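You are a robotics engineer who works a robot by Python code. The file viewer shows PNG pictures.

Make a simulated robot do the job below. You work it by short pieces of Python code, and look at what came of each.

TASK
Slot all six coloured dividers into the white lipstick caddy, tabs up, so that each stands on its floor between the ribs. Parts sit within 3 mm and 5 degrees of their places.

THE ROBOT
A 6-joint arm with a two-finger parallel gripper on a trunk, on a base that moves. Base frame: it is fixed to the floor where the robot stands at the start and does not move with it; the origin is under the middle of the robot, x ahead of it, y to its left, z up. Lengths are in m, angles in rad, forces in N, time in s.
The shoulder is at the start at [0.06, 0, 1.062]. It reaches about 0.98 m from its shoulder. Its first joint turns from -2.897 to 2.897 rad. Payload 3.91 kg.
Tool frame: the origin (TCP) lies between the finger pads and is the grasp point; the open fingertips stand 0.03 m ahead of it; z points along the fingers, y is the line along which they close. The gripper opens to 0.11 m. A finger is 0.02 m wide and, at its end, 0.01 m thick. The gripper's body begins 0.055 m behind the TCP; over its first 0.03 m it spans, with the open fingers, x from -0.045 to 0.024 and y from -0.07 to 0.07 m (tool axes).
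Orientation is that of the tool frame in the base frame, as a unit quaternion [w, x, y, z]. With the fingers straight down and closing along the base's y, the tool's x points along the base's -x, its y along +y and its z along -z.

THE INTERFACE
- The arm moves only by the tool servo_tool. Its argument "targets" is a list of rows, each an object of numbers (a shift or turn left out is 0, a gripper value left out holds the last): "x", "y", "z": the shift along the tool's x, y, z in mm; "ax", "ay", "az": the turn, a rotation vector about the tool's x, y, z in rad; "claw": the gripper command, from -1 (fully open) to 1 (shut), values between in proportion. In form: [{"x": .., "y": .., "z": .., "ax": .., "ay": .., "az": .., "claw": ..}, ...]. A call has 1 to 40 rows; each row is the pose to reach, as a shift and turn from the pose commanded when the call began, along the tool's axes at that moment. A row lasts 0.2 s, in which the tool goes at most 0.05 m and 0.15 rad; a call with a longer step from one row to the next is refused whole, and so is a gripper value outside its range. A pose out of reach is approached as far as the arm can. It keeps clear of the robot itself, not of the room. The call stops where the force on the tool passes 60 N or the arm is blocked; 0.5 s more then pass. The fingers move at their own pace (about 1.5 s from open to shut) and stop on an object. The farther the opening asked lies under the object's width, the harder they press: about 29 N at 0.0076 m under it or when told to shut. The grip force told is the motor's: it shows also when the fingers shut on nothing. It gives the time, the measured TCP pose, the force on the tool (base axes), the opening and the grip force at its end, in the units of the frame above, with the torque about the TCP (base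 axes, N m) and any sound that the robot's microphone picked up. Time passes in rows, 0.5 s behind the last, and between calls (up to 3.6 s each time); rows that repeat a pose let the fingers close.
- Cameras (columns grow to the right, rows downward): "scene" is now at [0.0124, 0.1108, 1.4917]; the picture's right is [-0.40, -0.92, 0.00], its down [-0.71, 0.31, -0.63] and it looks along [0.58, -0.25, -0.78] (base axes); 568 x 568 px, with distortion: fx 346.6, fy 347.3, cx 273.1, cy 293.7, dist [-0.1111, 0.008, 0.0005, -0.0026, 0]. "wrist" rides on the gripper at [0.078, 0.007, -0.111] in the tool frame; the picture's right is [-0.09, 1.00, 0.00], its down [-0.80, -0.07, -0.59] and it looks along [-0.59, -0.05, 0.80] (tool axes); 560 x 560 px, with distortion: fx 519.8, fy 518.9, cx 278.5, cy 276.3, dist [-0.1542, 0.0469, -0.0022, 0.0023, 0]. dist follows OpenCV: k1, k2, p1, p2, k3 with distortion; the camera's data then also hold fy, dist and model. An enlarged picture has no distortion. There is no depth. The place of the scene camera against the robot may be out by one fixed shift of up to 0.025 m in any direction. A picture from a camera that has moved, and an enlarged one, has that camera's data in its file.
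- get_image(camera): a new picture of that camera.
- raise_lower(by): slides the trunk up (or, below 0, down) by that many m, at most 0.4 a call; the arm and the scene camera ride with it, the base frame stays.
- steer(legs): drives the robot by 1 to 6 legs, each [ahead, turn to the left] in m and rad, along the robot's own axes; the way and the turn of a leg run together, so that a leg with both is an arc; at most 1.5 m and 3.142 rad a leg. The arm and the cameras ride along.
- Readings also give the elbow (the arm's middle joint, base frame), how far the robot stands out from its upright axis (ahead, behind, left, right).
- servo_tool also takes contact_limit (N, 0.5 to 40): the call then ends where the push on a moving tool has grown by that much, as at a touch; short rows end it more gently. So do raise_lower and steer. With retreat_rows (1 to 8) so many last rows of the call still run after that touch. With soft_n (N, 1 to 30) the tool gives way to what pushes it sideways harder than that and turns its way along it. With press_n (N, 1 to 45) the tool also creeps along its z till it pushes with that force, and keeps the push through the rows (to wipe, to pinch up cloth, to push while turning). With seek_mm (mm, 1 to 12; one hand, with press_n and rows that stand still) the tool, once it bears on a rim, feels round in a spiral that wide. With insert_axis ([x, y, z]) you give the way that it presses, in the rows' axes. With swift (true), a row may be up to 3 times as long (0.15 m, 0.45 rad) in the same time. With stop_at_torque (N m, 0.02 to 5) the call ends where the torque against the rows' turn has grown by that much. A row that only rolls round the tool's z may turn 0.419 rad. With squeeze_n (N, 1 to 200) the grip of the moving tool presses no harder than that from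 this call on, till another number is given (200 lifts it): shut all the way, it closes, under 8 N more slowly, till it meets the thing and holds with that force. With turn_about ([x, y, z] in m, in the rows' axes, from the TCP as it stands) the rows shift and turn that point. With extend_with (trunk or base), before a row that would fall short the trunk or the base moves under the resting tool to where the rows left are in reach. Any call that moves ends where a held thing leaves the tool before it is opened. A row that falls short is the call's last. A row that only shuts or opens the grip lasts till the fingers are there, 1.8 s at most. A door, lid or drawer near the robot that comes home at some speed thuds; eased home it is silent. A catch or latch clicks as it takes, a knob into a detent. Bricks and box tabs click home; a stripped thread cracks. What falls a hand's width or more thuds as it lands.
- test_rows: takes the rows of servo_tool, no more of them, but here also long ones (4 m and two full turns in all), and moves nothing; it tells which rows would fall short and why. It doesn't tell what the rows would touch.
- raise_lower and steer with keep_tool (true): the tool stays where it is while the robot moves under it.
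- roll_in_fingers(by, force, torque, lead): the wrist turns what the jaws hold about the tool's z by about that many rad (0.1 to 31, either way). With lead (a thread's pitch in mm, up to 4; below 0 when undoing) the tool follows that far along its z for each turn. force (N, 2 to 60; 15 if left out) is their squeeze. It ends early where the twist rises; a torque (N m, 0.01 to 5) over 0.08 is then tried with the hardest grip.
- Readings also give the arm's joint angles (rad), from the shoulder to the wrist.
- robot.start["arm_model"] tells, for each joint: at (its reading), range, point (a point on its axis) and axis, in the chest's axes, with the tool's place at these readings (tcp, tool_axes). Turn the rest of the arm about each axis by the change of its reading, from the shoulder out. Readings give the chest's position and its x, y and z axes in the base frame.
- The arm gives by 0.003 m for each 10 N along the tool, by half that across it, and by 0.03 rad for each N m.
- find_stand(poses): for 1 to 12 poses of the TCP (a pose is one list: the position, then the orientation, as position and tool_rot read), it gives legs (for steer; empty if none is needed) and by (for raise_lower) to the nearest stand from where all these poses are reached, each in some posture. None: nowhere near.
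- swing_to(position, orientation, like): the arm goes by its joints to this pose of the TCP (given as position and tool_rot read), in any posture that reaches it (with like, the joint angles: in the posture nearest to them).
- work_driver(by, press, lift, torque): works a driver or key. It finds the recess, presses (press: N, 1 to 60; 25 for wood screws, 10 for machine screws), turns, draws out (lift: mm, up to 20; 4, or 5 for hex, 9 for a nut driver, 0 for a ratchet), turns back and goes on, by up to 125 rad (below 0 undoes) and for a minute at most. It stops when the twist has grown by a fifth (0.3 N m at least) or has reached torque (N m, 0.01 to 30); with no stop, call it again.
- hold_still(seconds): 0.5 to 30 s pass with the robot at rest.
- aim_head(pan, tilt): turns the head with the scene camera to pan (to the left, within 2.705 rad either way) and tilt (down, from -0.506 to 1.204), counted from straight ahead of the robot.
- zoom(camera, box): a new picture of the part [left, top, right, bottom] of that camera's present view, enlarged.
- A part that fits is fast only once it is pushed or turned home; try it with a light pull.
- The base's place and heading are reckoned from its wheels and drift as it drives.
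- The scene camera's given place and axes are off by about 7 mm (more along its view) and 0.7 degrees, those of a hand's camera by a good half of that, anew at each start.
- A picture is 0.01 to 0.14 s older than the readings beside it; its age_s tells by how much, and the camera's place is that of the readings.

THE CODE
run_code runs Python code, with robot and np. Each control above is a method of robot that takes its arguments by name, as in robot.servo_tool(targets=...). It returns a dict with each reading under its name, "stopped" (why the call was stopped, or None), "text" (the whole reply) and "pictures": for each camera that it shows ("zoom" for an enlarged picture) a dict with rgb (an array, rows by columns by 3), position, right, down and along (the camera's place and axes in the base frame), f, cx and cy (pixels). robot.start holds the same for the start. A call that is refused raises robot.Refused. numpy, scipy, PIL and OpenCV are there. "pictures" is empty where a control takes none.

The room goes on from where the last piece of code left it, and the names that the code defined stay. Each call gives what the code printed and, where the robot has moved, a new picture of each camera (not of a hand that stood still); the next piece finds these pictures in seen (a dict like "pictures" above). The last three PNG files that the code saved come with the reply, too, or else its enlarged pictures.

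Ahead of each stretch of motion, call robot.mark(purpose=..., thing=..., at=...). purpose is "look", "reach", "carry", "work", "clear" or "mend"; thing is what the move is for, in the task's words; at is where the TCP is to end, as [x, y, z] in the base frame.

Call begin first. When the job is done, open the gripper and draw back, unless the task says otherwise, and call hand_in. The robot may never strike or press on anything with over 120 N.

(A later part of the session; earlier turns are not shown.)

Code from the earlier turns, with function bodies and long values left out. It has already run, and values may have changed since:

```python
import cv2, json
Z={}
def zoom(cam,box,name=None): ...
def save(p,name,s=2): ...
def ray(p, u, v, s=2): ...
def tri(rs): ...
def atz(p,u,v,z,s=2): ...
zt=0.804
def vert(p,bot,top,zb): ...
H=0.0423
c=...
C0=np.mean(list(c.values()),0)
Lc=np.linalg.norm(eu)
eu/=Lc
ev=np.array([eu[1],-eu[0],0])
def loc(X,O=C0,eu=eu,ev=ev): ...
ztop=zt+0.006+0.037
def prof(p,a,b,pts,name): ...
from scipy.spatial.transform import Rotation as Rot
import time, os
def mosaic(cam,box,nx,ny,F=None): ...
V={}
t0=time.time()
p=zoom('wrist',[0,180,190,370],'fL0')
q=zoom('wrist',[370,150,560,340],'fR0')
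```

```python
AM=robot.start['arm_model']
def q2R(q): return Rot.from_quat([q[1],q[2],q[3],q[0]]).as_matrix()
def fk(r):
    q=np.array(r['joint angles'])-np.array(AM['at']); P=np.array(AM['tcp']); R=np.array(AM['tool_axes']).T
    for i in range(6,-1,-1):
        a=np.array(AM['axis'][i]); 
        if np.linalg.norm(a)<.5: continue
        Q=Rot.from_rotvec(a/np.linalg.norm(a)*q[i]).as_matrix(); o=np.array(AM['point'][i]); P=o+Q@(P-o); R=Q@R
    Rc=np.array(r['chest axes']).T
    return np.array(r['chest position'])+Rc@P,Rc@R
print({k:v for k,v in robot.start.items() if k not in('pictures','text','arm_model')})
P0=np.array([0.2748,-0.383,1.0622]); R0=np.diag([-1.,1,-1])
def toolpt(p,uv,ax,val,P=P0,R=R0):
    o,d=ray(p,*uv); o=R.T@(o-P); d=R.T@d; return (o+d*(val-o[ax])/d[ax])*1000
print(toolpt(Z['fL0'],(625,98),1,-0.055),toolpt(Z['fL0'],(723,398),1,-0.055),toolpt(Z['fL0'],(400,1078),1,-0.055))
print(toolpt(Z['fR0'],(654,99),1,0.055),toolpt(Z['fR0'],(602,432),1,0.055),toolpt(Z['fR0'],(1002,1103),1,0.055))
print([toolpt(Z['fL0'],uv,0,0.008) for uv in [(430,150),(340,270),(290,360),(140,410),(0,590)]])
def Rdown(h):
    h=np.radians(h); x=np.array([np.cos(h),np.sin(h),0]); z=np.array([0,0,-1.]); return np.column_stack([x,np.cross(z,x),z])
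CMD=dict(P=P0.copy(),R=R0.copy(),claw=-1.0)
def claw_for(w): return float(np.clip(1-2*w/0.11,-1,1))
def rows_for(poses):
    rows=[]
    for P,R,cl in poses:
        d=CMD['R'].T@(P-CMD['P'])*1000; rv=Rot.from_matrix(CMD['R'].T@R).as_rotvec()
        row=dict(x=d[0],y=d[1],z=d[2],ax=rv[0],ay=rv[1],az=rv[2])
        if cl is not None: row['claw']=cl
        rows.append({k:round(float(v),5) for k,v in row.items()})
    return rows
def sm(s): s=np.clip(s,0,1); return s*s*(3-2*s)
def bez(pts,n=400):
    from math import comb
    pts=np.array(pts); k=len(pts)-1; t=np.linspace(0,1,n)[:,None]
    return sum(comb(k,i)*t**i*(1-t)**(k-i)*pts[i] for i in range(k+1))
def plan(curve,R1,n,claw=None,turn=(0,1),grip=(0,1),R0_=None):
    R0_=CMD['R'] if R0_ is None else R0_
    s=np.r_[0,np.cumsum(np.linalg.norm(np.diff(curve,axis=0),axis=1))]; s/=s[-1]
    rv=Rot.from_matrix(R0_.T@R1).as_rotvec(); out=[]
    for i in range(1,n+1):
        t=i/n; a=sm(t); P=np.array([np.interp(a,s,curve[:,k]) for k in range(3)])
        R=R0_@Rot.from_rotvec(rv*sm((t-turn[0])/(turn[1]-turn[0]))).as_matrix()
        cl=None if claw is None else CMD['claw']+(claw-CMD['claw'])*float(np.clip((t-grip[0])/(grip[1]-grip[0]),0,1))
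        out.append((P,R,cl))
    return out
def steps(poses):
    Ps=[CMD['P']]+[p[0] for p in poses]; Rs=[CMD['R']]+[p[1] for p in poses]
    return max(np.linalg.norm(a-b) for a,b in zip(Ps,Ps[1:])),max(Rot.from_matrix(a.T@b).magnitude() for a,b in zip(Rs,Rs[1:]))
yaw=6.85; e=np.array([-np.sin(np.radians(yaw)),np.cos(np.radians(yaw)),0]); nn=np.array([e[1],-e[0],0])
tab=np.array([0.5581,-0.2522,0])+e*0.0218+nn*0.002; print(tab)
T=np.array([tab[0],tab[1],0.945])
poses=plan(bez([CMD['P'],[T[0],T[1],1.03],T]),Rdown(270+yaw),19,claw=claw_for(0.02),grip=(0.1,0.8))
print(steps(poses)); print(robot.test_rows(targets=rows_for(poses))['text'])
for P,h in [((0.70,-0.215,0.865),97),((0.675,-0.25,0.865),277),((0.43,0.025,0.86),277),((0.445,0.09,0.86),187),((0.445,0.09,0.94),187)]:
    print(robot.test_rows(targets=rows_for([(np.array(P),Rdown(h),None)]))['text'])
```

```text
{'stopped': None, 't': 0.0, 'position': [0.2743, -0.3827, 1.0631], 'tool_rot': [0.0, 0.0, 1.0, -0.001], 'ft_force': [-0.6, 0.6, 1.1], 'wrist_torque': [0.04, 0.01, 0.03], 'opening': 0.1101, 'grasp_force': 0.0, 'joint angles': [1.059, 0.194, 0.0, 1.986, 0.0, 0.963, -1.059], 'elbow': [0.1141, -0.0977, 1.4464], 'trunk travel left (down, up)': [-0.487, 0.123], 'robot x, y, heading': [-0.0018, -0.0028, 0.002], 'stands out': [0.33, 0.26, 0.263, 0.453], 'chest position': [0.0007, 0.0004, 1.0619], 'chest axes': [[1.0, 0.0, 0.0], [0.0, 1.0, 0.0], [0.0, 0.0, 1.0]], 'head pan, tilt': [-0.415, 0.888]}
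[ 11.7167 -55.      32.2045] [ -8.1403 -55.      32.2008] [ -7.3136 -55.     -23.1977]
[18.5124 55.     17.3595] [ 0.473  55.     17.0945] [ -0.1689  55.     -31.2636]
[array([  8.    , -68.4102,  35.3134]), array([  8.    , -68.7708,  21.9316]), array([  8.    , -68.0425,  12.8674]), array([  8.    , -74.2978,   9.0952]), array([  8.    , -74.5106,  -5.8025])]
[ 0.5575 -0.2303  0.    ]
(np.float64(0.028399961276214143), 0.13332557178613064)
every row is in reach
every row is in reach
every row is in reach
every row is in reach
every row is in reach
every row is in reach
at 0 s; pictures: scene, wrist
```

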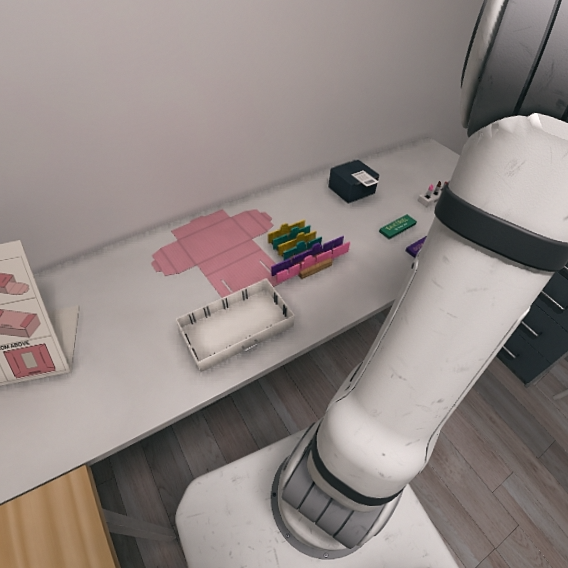

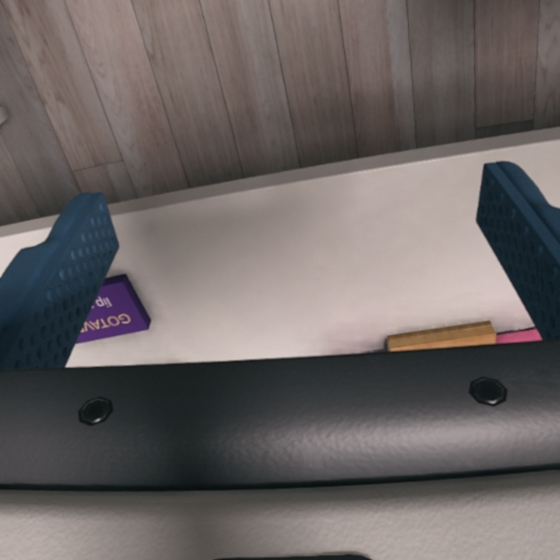

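```python
LOG=[]
def go(poses,**kw):
    r=robot.servo_tool(targets=rows_for(poses),**kw)
    if r['stopped'] is None:
        CMD['P']=np.array(poses[-1][0],float);CMD['R']=poses[-1][1].copy()
    else:
        print('STOPPED',r['stopped']); CMD['P']=np.array(r['position']);CMD['R']=q2R(r['tool_rot'])
    for p in poses:
        if p[2] is not None: CMD['claw']=p[2]
    r['cmdP']=CMD['P'].copy(); r['cmdR']=CMD['R'].copy(); LOG.append(r)
    return r
robot.mark(purpose='reach',thing='pink divider',at=[float(tab[0]),float(tab[1]),0.873])
poses=plan(bez([CMD['P'],[T[0],T[1],1.03],T]),Rdown(270+yaw),19,claw=claw_for(0.018),grip=(0.1,0.8))
r=go(poses); print(r['text']); print(CMD['P'],fk(r)[0])
print({k:v for k,v in r.items() if k not in('pictures','text')})
for k,p in r['pictures'].items(): print(k,{a:b for a,b in p.items() if a!='rgb'})
```

```text
t: 4.2
position: [0.5581, -0.2302, 0.9451]
tool_rot: [0.002, 0.748, -0.664, -0.002]
ft_force: [0.3, -0.8, 0.3]
wrist_torque: [-0.01, -0.02, 0.04]
opening: 0.0193
grasp_force: 0.1
joint angles: [0.433, 0.585, 0.0, 1.733, -0.003, 0.827, -2.121]
elbow: [0.289, -0.1053, 1.3747]
joints allow a turn about the tool's z of: [5.061, -0.873]
trunk travel left (down, up): [-0.487, 0.123]
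robot x, y, heading: [-0.0018, -0.0028, 0.002]
stands out: [0.617, 0.26, 0.263, 0.333]
chest position: [0.001, 0.0005, 1.0619]
chest axes: [[1.0, 0.0, -0.0003], [0.0, 1.0, -0.0001], [0.0003, 0.0001, 1.0]]
head pan, tilt: [-0.415, 0.888]
[ 0.5575 -0.2303  0.945 ] [ 0.5589 -0.2302  0.9458]
{'stopped': None, 't': 4.2, 'position': [0.5581, -0.2302, 0.9451], 'tool_rot': [0.002, 0.748, -0.664, -0.002], 'ft_force': [0.3, -0.8, 0.3], 'wrist_torque': [-0.01, -0.02, 0.04], 'opening': 0.0193, 'grasp_force': 0.1, 'joint angles': [0.433, 0.585, 0.0, 1.733, -0.003, 0.827, -2.121], 'elbow': [0.289, -0.1053, 1.3747], "joints allow a turn about the tool's z of": [5.061, -0.873], 'trunk travel left (down, up)': [-0.487, 0.123], 'robot x, y, heading': [-0.0018, -0.0028, 0.002], 'stands out': [0.617, 0.26, 0.263, 0.333], 'chest position': [0.001, 0.0005, 1.0619], 'chest axes': [[1.0, 0.0, -0.0003], [0.0, 1.0, -0.0001], [0.0003, 0.0001, 1.0]], 'head pan, tilt': [-0.415, 0.888], 'cmdP': array([ 0.5575, -0.2303,  0.945 ]), 'cmdR': array([[ 0.1193, -0.9929,  0.    ],
       [-0.9929, -0.1193,  0.    ],
       [ 0.    ,  0.    , -1.    ]])}
at 4 s; pictures: scene, wrist
```

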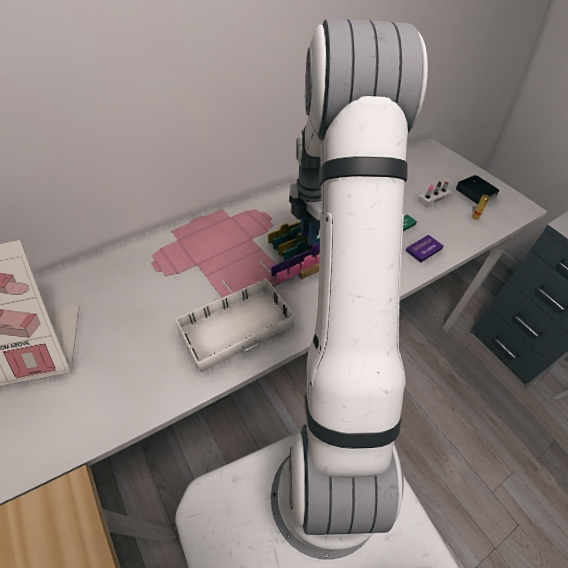

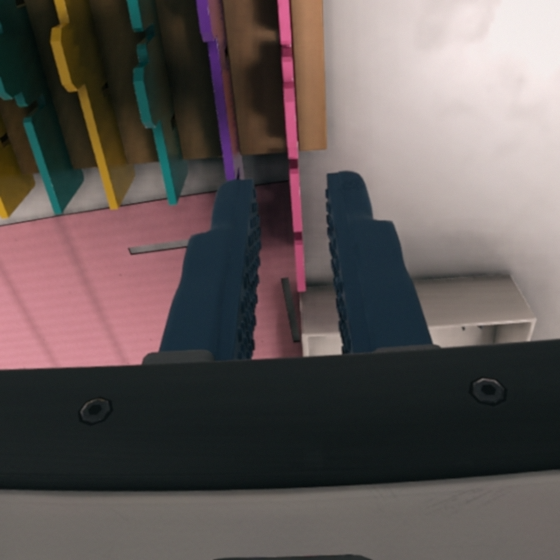

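```python
V['w1']=mosaic('wrist',[0,0,560,380],4,3); V['w1']['read']=r
print(V['w1']['rgb'].shape,{k:v for k,v in V['w1'].items() if k not in('rgb','valid','read')})
def camR(p):
    M=np.column_stack([p['right'],p['down'],p['along']]); U,_,Wt=np.linalg.svd(M); return U@Wt
for k in ('w0','w1'):
    p=V[k]; rd=p['read']
    for P,R in [(np.array(rd['position']),q2R(rd['tool_rot'])),fk(rd)]:
        print(k,R.T@(p['position']-P),Rot.from_matrix(R.T@camR(p)).as_rotvec())
def bright(a,g=0.6): return (255*(np.asarray(a)/255.)**g).astype(np.uint8)
save(bright(V['w1']['rgb']),'a.png',1)
p=zoom('scene',[262,190,352,280],'s1'); save(bright(p['rgb']),'b.png')
```

```text
(1375, 2018, 3) {'position': array([ 0.5606, -0.311 ,  1.0553]), 'right': array([-0.9995, -0.029 ,  0.0059]), 'down': array([-0.0197,  0.8043,  0.5939]), 'along': array([-0.0219,  0.5935, -0.8046]), 'f': 1723.375, 'cx': 1010.1730960367747, 'cy': 1000.3240154056404, 'cam': 'wrist'}
w0 [ 0.0786  0.0049 -0.1083] [-0.4836 -0.525   1.5983]
w0 [ 0.08    0.0049 -0.1098] [-0.4818 -0.528   1.5973]
w1 [ 0.0805  0.0077 -0.1102] [-0.4812 -0.5261  1.5988]
w1 [ 0.0804  0.0084 -0.1094] [-0.4826 -0.5257  1.5998]
at 4 s; pictures: b.png
```

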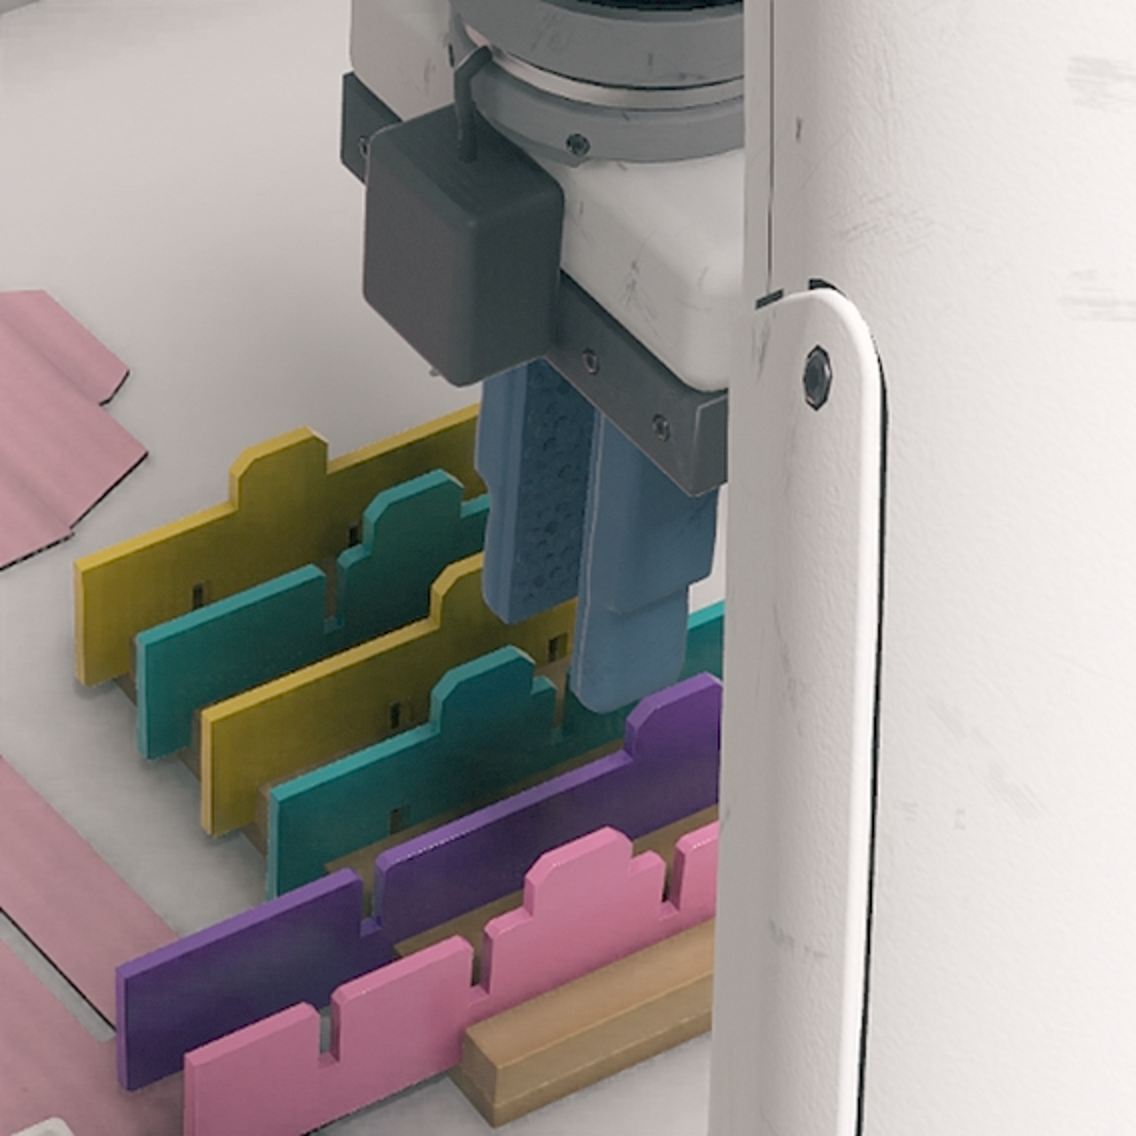

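View /workdir/runs/start0/a.png

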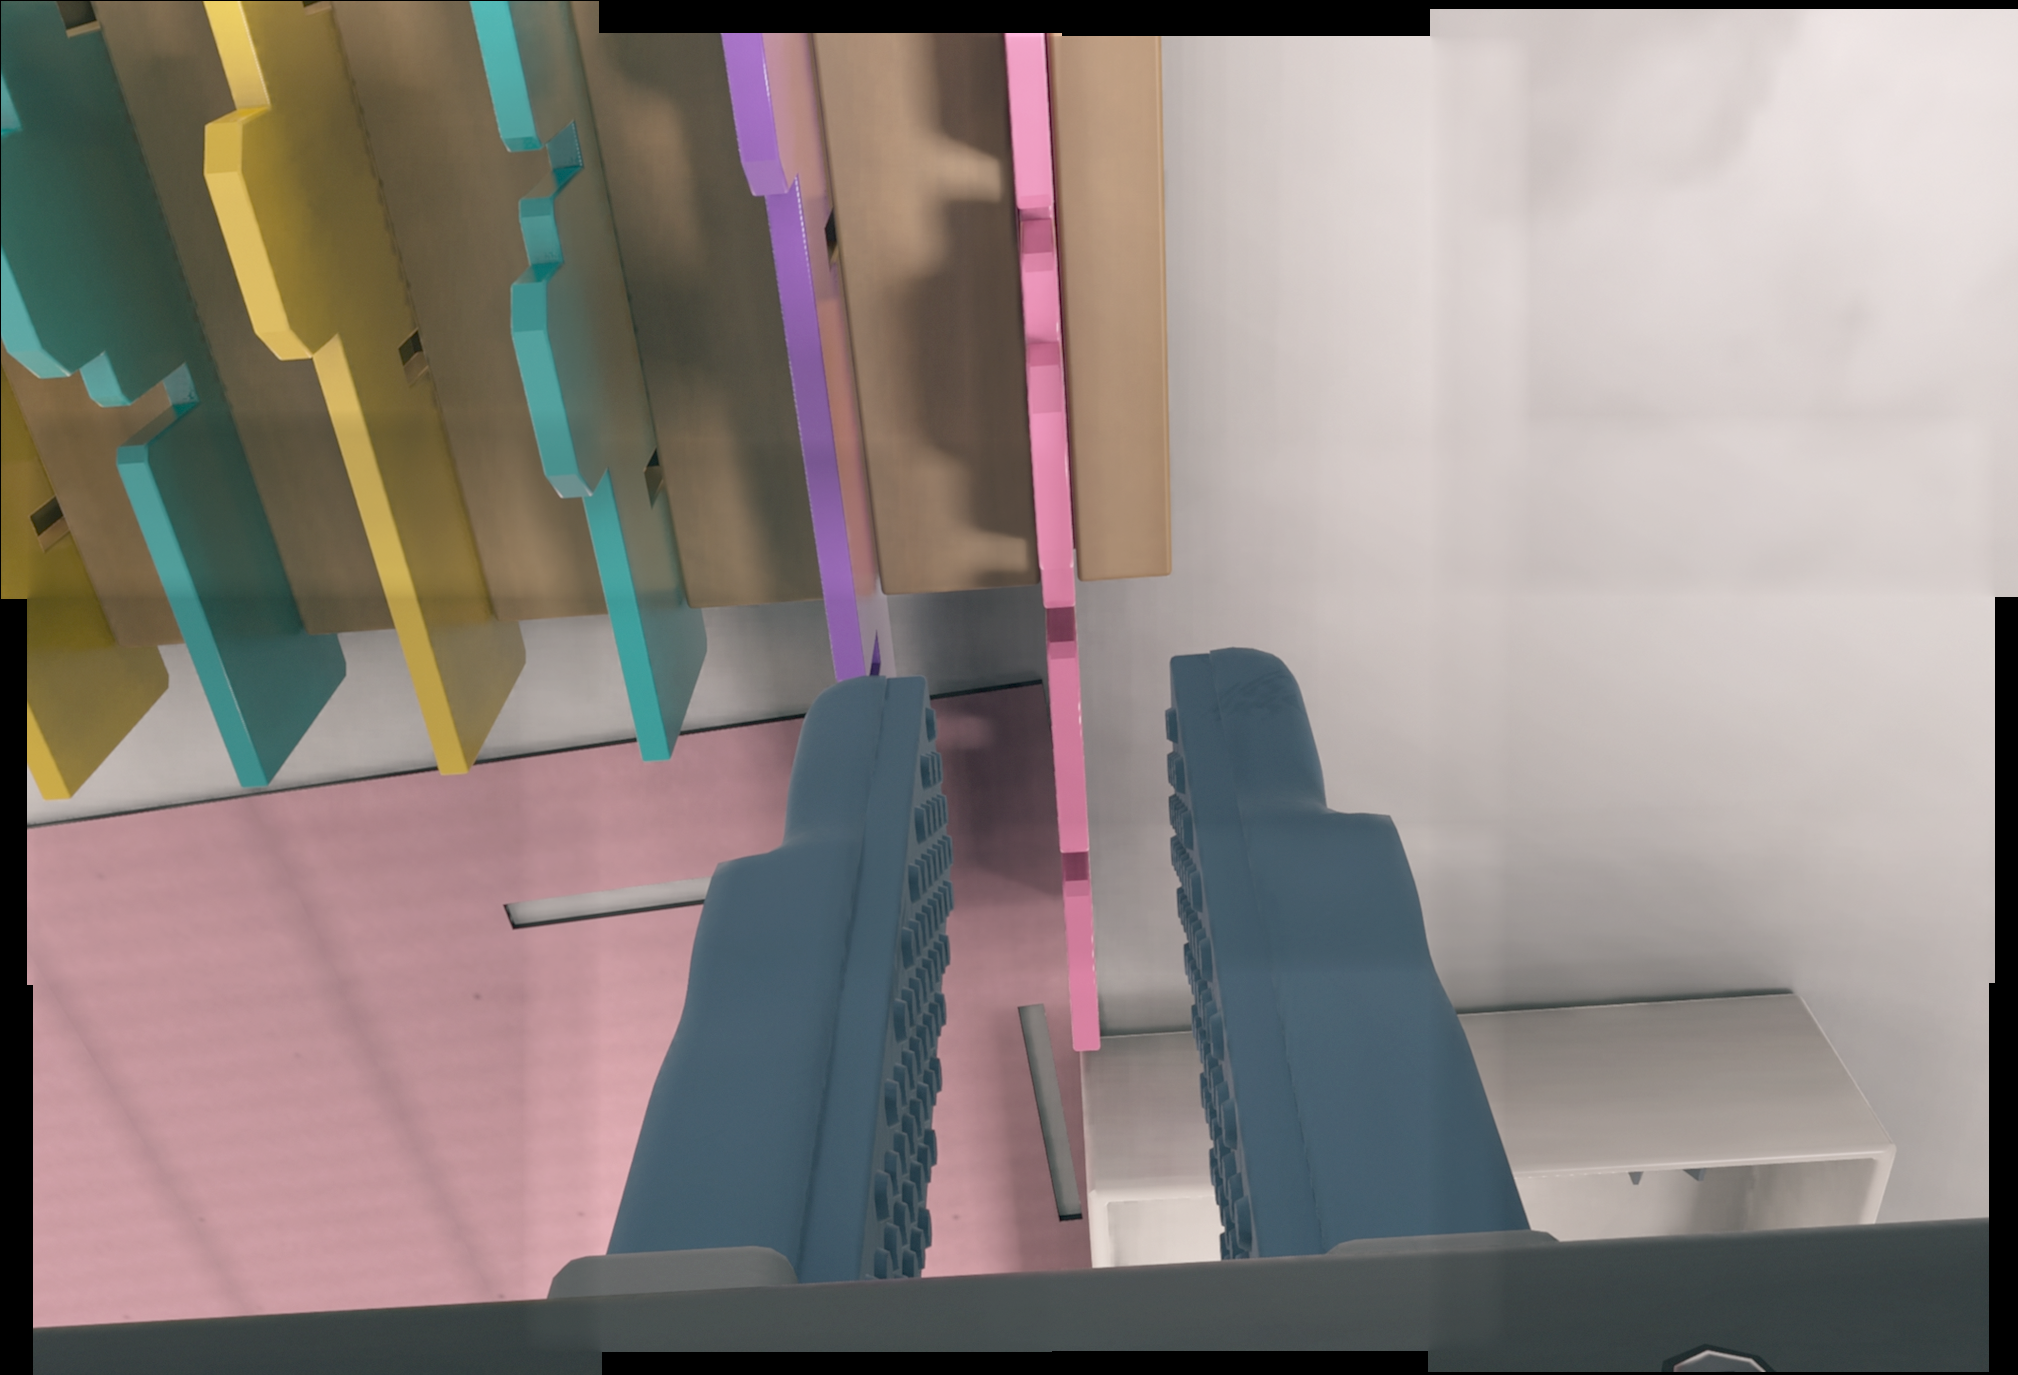

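```python
open('fit.py','w').write(r'''
import numpy as np, cv2
from scipy.spatial.transform import Rotation as Rot
from scipy.ndimage import map_coordinates, gaussian_filter1d
PV={};PM={};PS={}   # value, prior mean, prior sigma  (mm, mrad)
def par(n,v,s): PV[n]=float(v);PM[n]=float(v);PS[n]=float(s)
def par6(n,v,s):
    for k,a,b in zip('xyzabc',v,s): par(n+'.'+k,a,b)
def rv(a): return cv2.Rodrigues(np.asarray(a,float)*1e-3)[0]
def get6(P,n): return np.array([P[n+'.'+k] for k in 'xyzabc'])
def T6(P,n):
    v=get6(P,n); return v[:3],rv([0,0,v[5]])@rv([v[3],v[4],0])
def mul(A,B): return A[0]+A[1]@B[0],A[1]@B[1]
def inv(A): return -A[1].T@A[0],A[1].T
# divider frame: x along it (caddy +u or +v when placed), y normal, z up, origin middle of the bottom edge
def profile(P,kind):
    H=P['H'];w=P['sw']/2;c=P['sc'];k=P['bc'];kz=P['bcz']
    if kind in('pink','purple'):
        L=P['Ll']/2; s=[P['u%d'%i] for i in (0,1,2,3)]; tb=P['tabl']
        top=[0,1,2,3] if kind=='pink' else [0,2]; ti=2
    else:
        L=P['Ls']/2; s=[P['v0'],P['v1']]; tb=P['tabs']; top=[1] if kind=='teal' else []; ti=1
    p=[(-L,kz),(-L+k,0)]
    for i,a in enumerate(s):
        if i not in top: p+=[(a-w-c,0),(a-w,c),(a-w,P['sd']),(a+w,P['sd']),(a+w,c),(a+w+c,0)]
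    p+=[(L-k,0),(L,kz),(L,H)]
    for i in range(len(s)-1,-1,-1):
        a=s[i]
        if i in top: p+=[(a+w+c,H),(a+w,H-c),(a+w,H-P['sd']),(a-w,H-P['sd']),(a-w,H-c),(a-w-c,H)]
        if i==ti:
            h=P['tw']/2;t=H+P['th'];q=P['tc']
            p+=[(tb+h,H),(tb+h,t-q),(tb+h-q,t),(tb-h+q,t),(tb-h,t-q),(tb-h,H)]
    p+=[(-L,H)]
    return np.array(p)
def prism(p,a,b,ax=1):
    p=np.asarray(p,float);n=len(p)
    if ax==1: return np.r_[np.c_[p[:,0],np.full(n,a),p[:,1]],np.c_[p[:,0],np.full(n,b),p[:,1]]]
    return np.r_[np.c_[np.full(n,a),p[:,0],p[:,1]],np.c_[np.full(n,b),p[:,0],p[:,1]]]
def box(x0,x1,y0,y1,z0,z1): return prism([(x0,z0),(x1,z0),(x1,z1),(x0,z1)],y0,y1)
# caddy frame: x = v (away), y = u (left), z up from the table
def caddy(P):
    a=P['Wi']/2;b=P['Li']/2;t=P['wt'];h=P['Hc'];f=P['fl'];out=[]
    out+=[('wall',box(a,a+t,-b-t,b+t,0,h)),('wall',box(-a-t,-a,-b-t,b+t,0,h)),('wall',box(-a-t,a+t,b,b+t,0,h)),('wall',box(-a-t,a+t,-b-t,-b,0,h))]
    g=P['rg']/2;w=P['rw'];top=P['rh']
    for key,ax,e in [('u0',0,a),('u1',0,a),('u2',0,a),('u3',0,a),('v0',1,b),('v1',1,b)]:
        c=P[key]
        for s in(-1,1):
            pr=[(c+s*g,f),(c+s*(g+w),f),(c+s*(g+w),top),(c+s*(g+P['rcw']),top),(c+s*g,top-P['rch'])]
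            for q in(-1,1): out.append(('rib',prism(pr,q*(e-P['rd']),q*e,ax)))
    return out
def fingers(P,op):
    out=[]
    for s in(-1,1):
        y=op/2+P['fdy']
        out.append(('pad',box(-P['fx'],P['fx'],s*y,s*(y+3.5),-40,P['fz'])))
        out.append(('occ',prism([(s*(y+1.5),29),(s*(y+4),29),(s*(y+4),32),(s*(y+13),32),(s*(y+13),10),(s*(y+18),8),(s*(y+19),-55),(s*(y+1.5),-55)],-11.5,11.5,0)))
        out.append(('occ',box(-12,16,s*(y+4),s*(y+23),-55,-28)))
        if op<60: out.append(('occ',box(-11,11,s*(y-1.6),s*(y+3),-55,26)))
    return out
def toolT(P,v):
    d=get6(P,'tcp_'+v['stop']); return v['P']+d[:3],rv(d[3:])@v['R']
def camT(P,v):
    if v['cam']=='wrist':
        d=get6(P,'wc'); return mul(toolT(P,v),(d[:3],rv(d[3:])@RW))
    d=get6(P,'sc'); e=get6(P,'sc_'+v['stop']); return v['position']*1000+d[:3]+e[:3],rv(d[3:]+e[3:])@v['CR']
RW=Rot.from_rotvec([-0.4823,-0.5262,1.5986]).as_matrix()
FLIP=(np.zeros(3),np.diag([1.,-1,-1]))
def cadT(P,v): return mul((np.array([0,0,P['zt']]),np.eye(3)),T6(P,v['state']['caddy']))
def divT(P,v,name):
    fr=v['state'][name]
    if fr.startswith('rack'): B=(np.array([0,0,P['zt']+P['hb']]),np.eye(3))
    elif fr.startswith('hand'): B=mul(toolT(P,v),FLIP)
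    else: B=mul(cadT(P,v),(np.array([0,0,P['fl']]),np.eye(3)))
    return mul(B,T6(P,fr+'_'+name))
NAMES=['pink','purple','teal1','yellow1','teal2','yellow2']
def world(P,v):
    out=[]
    def add(T,l):
        for k,X in l: out.append((k,X@T[1].T+T[0]))
    add(cadT(P,v),caddy(P))
    for n in NAMES: add(divT(P,v,n),[(n,prism(profile(P,n.rstrip('12')),-P['t']/2,P['t']/2))])
    pt=P['pitch'];g=P['kg']/2;l=P['kl']/2
    add(mul((np.array([0,0,P['zt']]),np.eye(3)),T6(P,'rack')),[('wood',box(-g-P['kw'],-g,-l,l,0,P['kh']))]+[('wood2',box(i*pt+g,(i+1)*pt-g,-l,l,0,P['kh'])) for i in range(5)]+[('wood2',box(5*pt+g,5*pt+g+P['kw'],-l,l,0,P['kh'])),('occ',box(-g,5*pt+g,-l,l,0,P['hb']-.3))])
    add(toolT(P,v),fingers(P,P['op_'+v['stop']]))
    if v['cam']=='scene': add(toolT(P,v),[('occ',box(-50,30,-75,75,-250,-50)),('occ',box(0,100,-30,30,-160,-85))])
    return out
def proj(T,v,X):
    Y=(X-T[0])@T[1]; z=np.maximum(Y[:,2],1e-3)
    return np.c_[v['cx']+v['f']*Y[:,0]/z,v['cy']+v['f']*Y[:,1]/z],Y[:,2]
def inpoly(p,poly):
    x,y=p[:,0:1],p[:,1:2];a=poly;b=np.roll(poly,-1,0)
    with np.errstate(all='ignore'):
        c=((a[:,1]>y)!=(b[:,1]>y))&(x<(b[:,0]-a[:,0])*(y-a[:,1])/(b[:,1]-a[:,1])+a[:,0])
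    return c.sum(1)%2==1
def faces(X):
    n=len(X)//2; A=X[:n];B=X[n:]; ax=B[0]-A[0]; ax=ax/np.linalg.norm(ax)
    sg=np.sign(np.cross(A-A[0],np.roll(A,-1,0)-A[0]).sum(0)@ax)
    F=[(A,-ax),(B,ax)]
    for i in range(n):
        j=(i+1)%n; m=np.cross(A[j]-A[i],ax)*sg; F.append((np.array([A[i],A[j],B[j],B[i]]),m/(np.linalg.norm(m)+1e-12)))
    return F
def visible(W,o,X):
    ok=np.ones(len(X),bool); D=X-o; L=np.linalg.norm(D,axis=1); D=D/L[:,None]
    for k,Vv in W:
        c=Vv.mean(0); rad=np.linalg.norm(Vv-c,axis=1).max()
        near=np.where(ok&(np.linalg.norm(np.cross(D,c-o),axis=1)<rad))[0]
        if not len(near): continue
        for F,m in faces(Vv):
            if (o-F[0])@m<=0: continue
            with np.errstate(all='ignore'): s=((F[0]-o)@m)/(D[near]@m)
            q=(s>0)&(s<L[near]-0.15)
            if not q.any(): continue
            e1=F[1]-F[0];e1=e1/(np.linalg.norm(e1)+1e-12);E=np.c_[e1,np.cross(m,e1)]
            hit=inpoly((o+D[near[q]]*s[q,None]-F[0])@E,(F-F[0])@E); ok[near[q][hit]]=False
    return ok
def samples(P,v,step=10):
    W=world(P,v);T=camT(P,v);I=[];off=0;kinds=[];RN=[]
    for k,X in W:
        n=len(X)//2
        if k!='occ':
            uv,z=proj(T,v,X);F=faces(X);fr=[(T[0]-f[0][0])@f[1]>0 for f in F]
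            for i in range(n):
                j=(i+1)%n
                for a,b,f1,f2 in((i,j,0,2+i),(n+i,n+j,1,2+i),(j,n+j,2+i,2+j)):
                    if not(fr[f1] or fr[f2]) or max(z[a],z[b])<30: continue
                    sil=fr[f1]!=fr[f2]
                    if k in('wall','pad') and not sil: continue
                    L3=np.linalg.norm(X[a]-X[b]);L=min(np.linalg.norm(uv[a]-uv[b]),5000)
                    if L<9: continue
                    if k=='wood2' and min(X[a][2],X[b][2])<P['zt']+8: continue
                    m=max(1,int(L/step));ts=(np.arange(m)+.5)/m
                    if k in('wall','pad'):
                        mg=(5 if k=='wall' else 1.5)/L3; ts=ts[(ts>mg)&(ts<1-mg)]
                    rn=np.zeros(3)
                    if k=='wall':
                        q=np.cross(X[a]-T[0],X[b]-X[a]);q/=np.linalg.norm(q);s=q@(F[f1][1]+F[f2][1])
                        rn=-q*np.sign(s)*(abs(s)-1)
                    for t in ts: I.append((off+a,off+b,t,sil));kinds.append(k);RN.append(rn)
        off+=len(X)
    I=np.array(I);A=np.concatenate([X for k,X in W]);a=I[:,0].astype(int);b=I[:,1].astype(int);t=I[:,2:3];RN=np.array(RN)
    X=A[a]*(1-t)+A[b]*t;uv,z=proj(T,v,X+RN*P['wr']);h,w=v['rgb'].shape[:2]
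    ok=(z>30)&(uv[:,0]>12)&(uv[:,0]<w-13)&(uv[:,1]>12)&(uv[:,1]<h-13)
    ok[ok]=v['mask'][uv[ok,1].astype(int),uv[ok,0].astype(int)]
    ok[ok]=visible(W,T[0],X[ok])
    tg=proj(T,v,X+RN*P['wr']+(A[b]-A[a])*1e-3)[0]-uv;tg/=np.linalg.norm(tg,axis=1)[:,None]+1e-12
    return dict(a=a[ok],b=b[ok],t=t[ok],sil=I[ok,3]>0,uv=uv[ok],tg=tg[ok],kind=np.array(kinds)[ok],rn=RN[ok])
def match(P,v,R,kinds=None):
    S=samples(P,v);uv=S['uv'];tg=S['tg'];nr=np.c_[-tg[:,1],tg[:,0]]
    if 'g' not in v: v['g']=cv2.GaussianBlur((255*(v['rgb']/255.)**0.6).astype(np.float32),(0,0),0.7)
    s=np.arange(-R-2,R+2.01,.5);G=0
    pts=uv[:,None,None,:]+nr[:,None,None,:]*s[None,:,None,None]+tg[:,None,None,:]*np.arange(-3,3.1,1.5)[None,None,:,None]
    for c in range(3):
        pr=map_coordinates(v['g'][...,c],[pts[...,1],pts[...,0]],order=1,mode='nearest').mean(2)
        G=G+(gaussian_filter1d(pr,1.5,axis=1,order=1)*2)**2
    G=np.sqrt(G);pk=np.zeros_like(G,bool);pk[:,1:-1]=(G[:,1:-1]>=G[:,:-2])&(G[:,1:-1]>G[:,2:]);pk&=(G>2.5)&(abs(s)<=R)
    sc=np.where(pk,np.sqrt(G)*np.exp(-.5*(s/(0.6*R))**2),0);i=sc.argmax(1).clip(1,len(s)-2);r=np.arange(len(i));ok=sc.max(1)>0
    d=s[i]+.5*(.5*(G[r,i-1]-G[r,i+1])/np.minimum(G[r,i-1]-2*G[r,i]+G[r,i+1],-1e-6)).clip(-1,1)
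    S.update(m=uv+nr*d[:,None],nr=nr,w=np.clip(G[r,i]/8,.3,1)*np.where(S['sil'],1,.6))
    # drop samples with another parallel edge very close by
    from scipy.spatial import cKDTree
    if len(uv):
        pr=cKDTree(uv).query_pairs(7,output_type='ndarray')
        if len(pr):
            p,q=pr.T;bad=((S['a'][p]!=S['a'][q])|(S['b'][p]!=S['b'][q]))&(abs((tg[p]*tg[q]).sum(1))>.9)&(abs(((uv[p]-uv[q])*nr[p]).sum(1))<4)
            for x in(p[bad],q[bad]): ok[x[~S['sil'][x]]]=False; S['w'][x]*=.6
    if kinds is not None: ok&=np.isin(S['kind'],kinds)
    if v.get('skip'): ok&=~np.isin(S['kind'],v['skip'])
    v['S']={k:x[ok] for k,x in S.items()}
def vres(P,v,edges=True):
    T=camT(P,v)
    if edges:
        S=v['S'];A=np.concatenate([X for k,X in world(P,v)])
        uv,_=proj(T,v,A[S['a']]*(1-S['t'])+A[S['b']]*S['t']+S['rn']*P['wr']);return ((uv-S['m'])*S['nr']).sum(1)
    if not v.get('pts'): return np.zeros(0)
    return (proj(T,v,np.array([f(P,v) for f,uv in v['pts']]))[0]-np.array([uv for f,uv in v['pts']])).ravel()
def uses(v,n):
    h=n.split('.')[0]
    if h.startswith(('tcp_','op_')): return h.split('_',1)[1]==v['stop']
    if h.startswith('sc_'): return v['cam']=='scene' and h[3:]==v['stop']
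    if '.' in n and h=='sc': return v['cam']=='scene'
    if h=='wc': return v['cam']=='wrist'
    if h.startswith('caddy'): return v['state']['caddy']==h
    if '_' in h: a,b=h.split('_'); return v['state'].get(b)==a
    return True
def solve(views,free=None,edges=True,it=2,sig=4.,c=1.2):
    N=[n for n in PV if PS[n]>0 and any(uses(v,n) for v in views) and (free is None or free(n))];s=np.array([PS[n] for n in N])
    for _ in range(it):
        Js=[];rs=[];ws=[]
        for v in views:
            r=vres(PV,v,edges);J=np.zeros((len(r),len(N)))
            if not len(r): continue
            for i,n in enumerate(N):
                if uses(v,n): Q=dict(PV);Q[n]+=.01;J[:,i]=(vres(Q,v,edges)-r)/.01
            Js.append(J);rs.append(r);ws.append(v['S']['w'] if edges else np.ones(len(r)))
        J=np.vstack(Js);r=np.concatenate(rs);w0=(np.concatenate(ws)/sig)**2;d=np.zeros(len(N));p=np.array([PV[n]-PM[n] for n in N])
        for k in range(8):
            w=w0/(1+((r+J@d)/c)**2) if edges else w0
            Hs=J.T@(J*w[:,None])+np.diag(1/s**2);d=-np.linalg.solve(Hs,J.T@(w*r)+p/s**2)
        for n,x in zip(N,d): PV[n]+=x
    return dict(zip(N,np.sqrt(np.diag(np.linalg.inv(Hs)))))
def overlay(v,box=None,s=1,g=.6):
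    S=samples(PV,v,step=5);a=(255*(v['rgb']/255.)**g).astype(np.uint8);o=np.zeros(2)
    if box is not None: a=a[box[1]:box[3],box[0]:box[2]];o=np.array(box[:2])
    a=cv2.resize(a,None,fx=s,fy=s,interpolation=cv2.INTER_CUBIC if s>=1 else cv2.INTER_AREA)
    for p in (S['uv']-o+.5)*s-.5: cv2.circle(a,(int(round(p[0]*16)),int(round(p[1]*16))),10,(0,255,0),-1,cv2.LINE_AA,4)
    return a
''')
import sys,importlib; sys.path.insert(0,os.getcwd())
import fit; importlib.reload(fit)
from fit import PV,PM,PS,par,par6,get6,mul,inv,T6,divT,cadT,toolT,camT,NAMES
for n,v,s in [('zt',804,20),('hb',6,1),('H',37,2),('t',4,.5),('Ll',233.5,5),('Ls',124.2,4),('sw',5,.5),('sc',1.5,.5),('sd',18.8,1),('bc',2,1),('bcz',2.5,1),('tw',24.3,1),('th',13.7,1),('tc',4,1),('tabl',22,1),('tabs',-9.2,1),
  ('u0',-56.3,2),('u1',-2.4,2),('u2',46.4,2),('u3',84,2),('v0',-30.3,2),('v1',12.3,2),('Wi',126,4),('Li',235.3,5),('wt',2.5,.7),('Hc',42,2),('fl',3,1),('wr',.8,.4),('rg',5.2,.5),('rw',3,.5),('rh',39,2),('rcw',2.4,.5),('rch',4,1),('rd',4,1),
  ('fx',10,.5),('fz',30,.5),('fdy',.8,.5),('pitch',28.3,1),('kg',5.2,1),('kl',100.5,3),('kw',12,2),('kh',18.5,2)]: par(n,v,s)
par6('wc',[78.5,7,-110.5,0,0,0],[4,4,4,7,7,7]); par6('sc',[0]*6,[15,15,15,12,12,12])
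Y=np.radians(6.85)*1000; HP=np.pi/2*1000
par6('caddy0',[464,5.9,0,0,0,np.radians(7.07)*1000],[20,20,0,0,0,30])
par6('rack',[560.1,-252,0,0,0,Y],[20,20,0,0,0,30])
SG=dict(pink=1,purple=-1,teal1=-1,yellow1=1,teal2=1,yellow2=-1)
for n,(x,y) in zip(NAMES,[(558.1,-252.2),(586.1,-249.1),(614.5,-245.7),(642.5,-242.4),(670.8,-239.3),(699,-236.2)]):
    par6('rack_'+n,[x+2,y+.25,0,0,0,Y+SG[n]*HP],[20,20,0,10,0,30])
STATE=dict(caddy='caddy0',**{n:'rack' for n in NAMES})
def addview(v,stop,rd,cam=None):
    if cam: v['cam']=cam
    v['stop']=stop; v['state']=dict(STATE); v['read']=rd; v['rgb']=np.asarray(v['rgb'])
    Pf,Rf=fk(rd); Rq=q2R(rd['tool_rot'])
    v['P']=np.array(rd['position'])*1000; v['R']=Rot.from_matrix([Rf,Rq]).mean().as_matrix(); v['CR']=camR(v); v['position']=np.array(v['position'],float)
    if 'op_'+stop not in PV:
        par6('tcp_'+stop,[0]*6,[.5,.5,.5,1.5,1.5,1.5]); par('op_'+stop,rd['opening']*1000,.3); par6('sc_'+stop,[0]*6,[.3]*3+[1]*3 if stop!='0' else [0]*6)
    h,w=v['rgb'].shape[:2]; m=v.get('valid',np.ones((h,w),bool)).copy()
    if v['cam']=='wrist':
        yy,xx=np.mgrid[:h,:w]; xn=(xx-v['cx'])/v['f']; yn=(yy-v['cy'])/v['f']; m&=yn<0.156-0.056*xn
    v['mask']=cv2.erode(m.astype(np.uint8),np.ones((25,25),np.uint8))>0
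    return v
for k in ('rack_short','rack_long','cad_l','cad_r'): V[k]=addview(dict(Z[k]),'0',robot.start,'scene')
addview(V['w0'],'0',robot.start); addview(V['w1'],'1',r)
V['s1']=addview(dict(Z['s1']),'1',r,'scene'); V['s1']['mask'][:,348:]=False
def ap(T,x): return T[0]+T[1]@np.array(x,float)
def dcorner(n,end,near): return lambda P,v: ap(divT(P,v,n),[end*SG[n]*P['Ll' if n in('pink','purple') else 'Ls']/2,near*SG[n]*P['t']/2,P['H']])
def ccorner(sv,su,top): return lambda P,v: ap(cadT(P,v),[sv*(P['Wi']/2+P['wt']-.3),su*(P['Li']/2+P['wt']-.3),top*(P['Hc']-.3)])
def kcorner(su,top): return lambda P,v: ap(T6(P,'rack'),[-P['kg']/2-P['kw'],su*P['kl']/2,P['zt']+top*P['kh']])
def fcorner(sx,sy): return lambda P,v: ap(toolT(P,v),[sx*P['fx'],sy*(P['op_'+v['stop']]/2+P['fdy']),P['fz']])
h2=lambda u,v:(u/2-.25,v/2-.25)
V['rack_long']['pts']=[(dcorner('pink',1,1),h2(157,662)),(dcorner('pink',-1,1),h2(1074,263)),(dcorner('purple',1,1),h2(88,576)),(dcorner('purple',-1,1),h2(994,187)),(kcorner(1,0),h2(457,727)),(kcorner(1,1),h2(464,668)),(kcorner(-1,1),h2(851,490)),(kcorner(-1,0),h2(840,552))]
V['rack_short']['pts']=[(dcorner(n,s,1),h2(*uv)) for n,a,b in [('teal1',(370,686),(1001,421)),('yellow1',(279,583),(904,324)),('teal2',(192,479),(810,230)),('yellow2',(108,380),(719,139))] for s,uv in((1,a),(-1,b))]
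V['cad_l']['pts']=[(ccorner(-1,1,1),h2(402,962)),(ccorner(1,1,1),h2(90,340)),(ccorner(-1,1,0),h2(447,1090))]
V['cad_r']['pts']=[(ccorner(-1,-1,1),h2(1032,643)),(ccorner(1,-1,1),h2(632,120)),(ccorner(-1,-1,0),h2(1021,792))]
def conv(p,q,u,v):
    u,v=h2(u,v); return ((u-p['cx'])/p['f']*q['f']+q['cx'],(v-p['cy'])/p['f']*q['f']+q['cy'])
w0=V['w0']
w0['pts']=[(kcorner(1,0),conv(Z['w0_block'],w0,716,369)),(kcorner(1,1),conv(Z['w0_block'],w0,756,448)),(kcorner(-1,1),conv(Z['w0_block'],w0,119,530)),(kcorner(-1,0),conv(Z['w0_block'],w0,104,451)),
 (fcorner(1,-1),conv(Z['fL0'],w0,626,95)),(fcorner(-1,-1),conv(Z['fL0'],w0,725,398)),(fcorner(1,1),conv(Z['fR0'],w0,654,96)),(fcorner(-1,1),conv(Z['fR0'],w0,601,432))]
V['w1']['pts']=[(dcorner(n,1,s),uv) for n,a,b in [('teal1',(643,760),(671,759)),('yellow1',(440,774),(467,773)),('teal2',(241,787),(268,785)),('yellow2',(44,799),(71,797)),('pink',(1074,1050),(1100,1049))] for s,uv in((-1,a),(1,b))]+[(kcorner(1,1),(1171,574)),(ccorner(-1,-1,1),(1896,1145)),(ccorner(-1,-1,0),(1797,992)),(fcorner(1,-1),(925,675)),(fcorner(1,1),(1170,656))]
vs=[V[k] for k in('rack_short','rack_long','cad_l','cad_r','w0','w1','s1')]
sd=fit.solve(vs,edges=False,it=4,sig=1.5)
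for v in vs: print(np.round(fit.vres(PV,v,False),1))
def show(sd,pref=None): print('  '.join('%s=%.2f(%.2f)'%(n,PV[n],sd[n]) for n in sd if pref is None or n.startswith(pref)))
show(sd)
save(fit.overlay(V['w1'],s=.6),'a.png',1); save(fit.overlay(V['cad_r'],s=2,g=1),'b.png',1); save(fit.overlay(V['s1'],s=2),'c.png',1)
```

```text
[ 0.4  0.4 -0.  -0.  -0.  -1.1 -0.2  0.1  0.1  0.  -0.1 -0.1  0.2  0.2  0.2 -0.3]
[-0.1  1.2 -0.1 -0.  -0.1  0.1  0.1 -0.2  0.2  0.2 -0.5 -0.5  0.   0.7 -0.2  0.3]
[-0.6 -0.2 -0.5 -0.7  0.9  0.5]
[ 0.3 -0.1 -0.3  1.3  0.2 -1.3]
[ 0.1 -0.6 -0.2 -0.5  0.6  0.6 -1.   0.2  0.   0.  -0.1  0.7 -0.1  1.  -0.1 -0.5]
[-0.   0.5 -0.1 -0.4 -0.2  0.4  0.5 -0.4 -0.1 -0.1  0.2  0.1 -0.   0.  -0.   0.2  0.3  0.1 -0.6 -0.3 -0.1 -0.  -1.2  0.7  1.6 -0.5  0.2 -0.4  0.1 -0.6]
[]
zt=799.47(2.17)  hb=6.07(0.90)  H=37.30(1.04)  t=3.87(0.13)  Ll=231.49(1.62)  Ls=122.92(0.88)  sw=5.00(0.50)  sc=1.50(0.50)  sd=18.80(1.00)  bc=2.00(1.00)  bcz=2.50(1.00)  tw=24.30(1.00)  th=13.70(1.00)  tc=4.00(1.00)  tabl=22.00(1.00)  tabs=-9.20(1.00)  u0=-56.30(2.00)  u1=-2.40(2.00)  u2=46.40(2.00)  u3=84.00(2.00)  v0=-30.30(2.00)  v1=12.30(2.00)  Wi=125.29(1.56)  Li=233.79(1.95)  wt=2.40(0.65)  Hc=42.65(0.49)  fl=3.00(1.00)  wr=0.80(0.40)  rg=5.20(0.50)  rw=3.00(0.50)  rh=39.00(2.00)  rcw=2.40(0.50)  rch=4.00(1.00)  rd=4.00(1.00)  fx=9.76(0.10)  fz=29.94(0.50)  fdy=0.95(0.19)  pitch=28.30(1.00)  kg=5.20(1.00)  kl=99.76(0.58)  kw=12.02(1.99)  kh=19.01(0.53)  wc.x=74.27(0.70)  wc.y=3.80(0.39)  wc.z=-107.30(0.85)  wc.a=9.39(2.24)  wc.b=5.50(4.09)  wc.c=-0.47(1.57)  sc.x=7.27(4.79)  sc.y=-6.97(3.79)  sc.z=-5.70(4.66)  sc.a=5.37(4.62)  sc.b=1.30(4.50)  sc.c=-7.51(3.16)  caddy0.x=467.93(1.14)  caddy0.y=-0.33(1.80)  caddy0.c=110.06(3.94)  rack.x=558.76(2.14)  rack.y=-256.94(0.72)  rack.c=107.30(5.90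)  rack_pink.x=559.92(0.90)  rack_pink.y=-256.92(0.82)  rack_pink.a=0.33(9.97)  rack_pink.c=1675.32(5.50)  rack_purple.x=587.96(1.10)  rack_purple.y=-254.20(0.88)  rack_purple.a=0.01(10.00)  rack_purple.c=-1464.20(6.36)  rack_teal1.x=616.12(0.97)  rack_teal1.y=-251.10(0.76)  rack_teal1.a=-0.32(9.97)  rack_teal1.c=-1462.60(7.18)  rack_yellow1.x=644.21(1.11)  rack_yellow1.y=-248.05(0.79)  rack_yellow1.a=0.16(9.97)  rack_yellow1.c=1677.17(7.16)  rack_teal2.x=672.21(1.28)  rack_teal2.y=-245.18(0.83)  rack_teal2.a=-0.01(9.96)  rack_teal2.c=1678.59(7.24)  rack_yellow2.x=700.19(1.46)  rack_yellow2.y=-242.36(0.87)  rack_yellow2.a=0.08(9.96)  rack_yellow2.c=-1461.71(7.46)  tcp_0.x=-0.06(0.50)  tcp_0.y=-0.14(0.48)  tcp_0.z=-0.08(0.49)  tcp_0.a=-0.62(1.43)  tcp_0.b=0.34(1.46)  tcp_0.c=-0.09(1.43)  op_0=110.12(0.29)  tcp_1.x=0.06(0.49)  tcp_1.y=0.18(0.48)  tcp_1.z=0.09(0.49)  tcp_1.a=0.01(1.47)  tcp_1.b=0.33(1.44)  tcp_1.c=0.19(1.47)  op_1=19.31(0.28)  sc_1.x=0.00(0.30)  sc_1.y=0.00(0.30)  sc_1.z=0.00(0.30)  sc_1.a=0.00(1.00)  sc_1.b=0.00(1.00)  sc_1.c=0.00(1.00)
at 4 s; pictures: a.png, b.png, c.png
```

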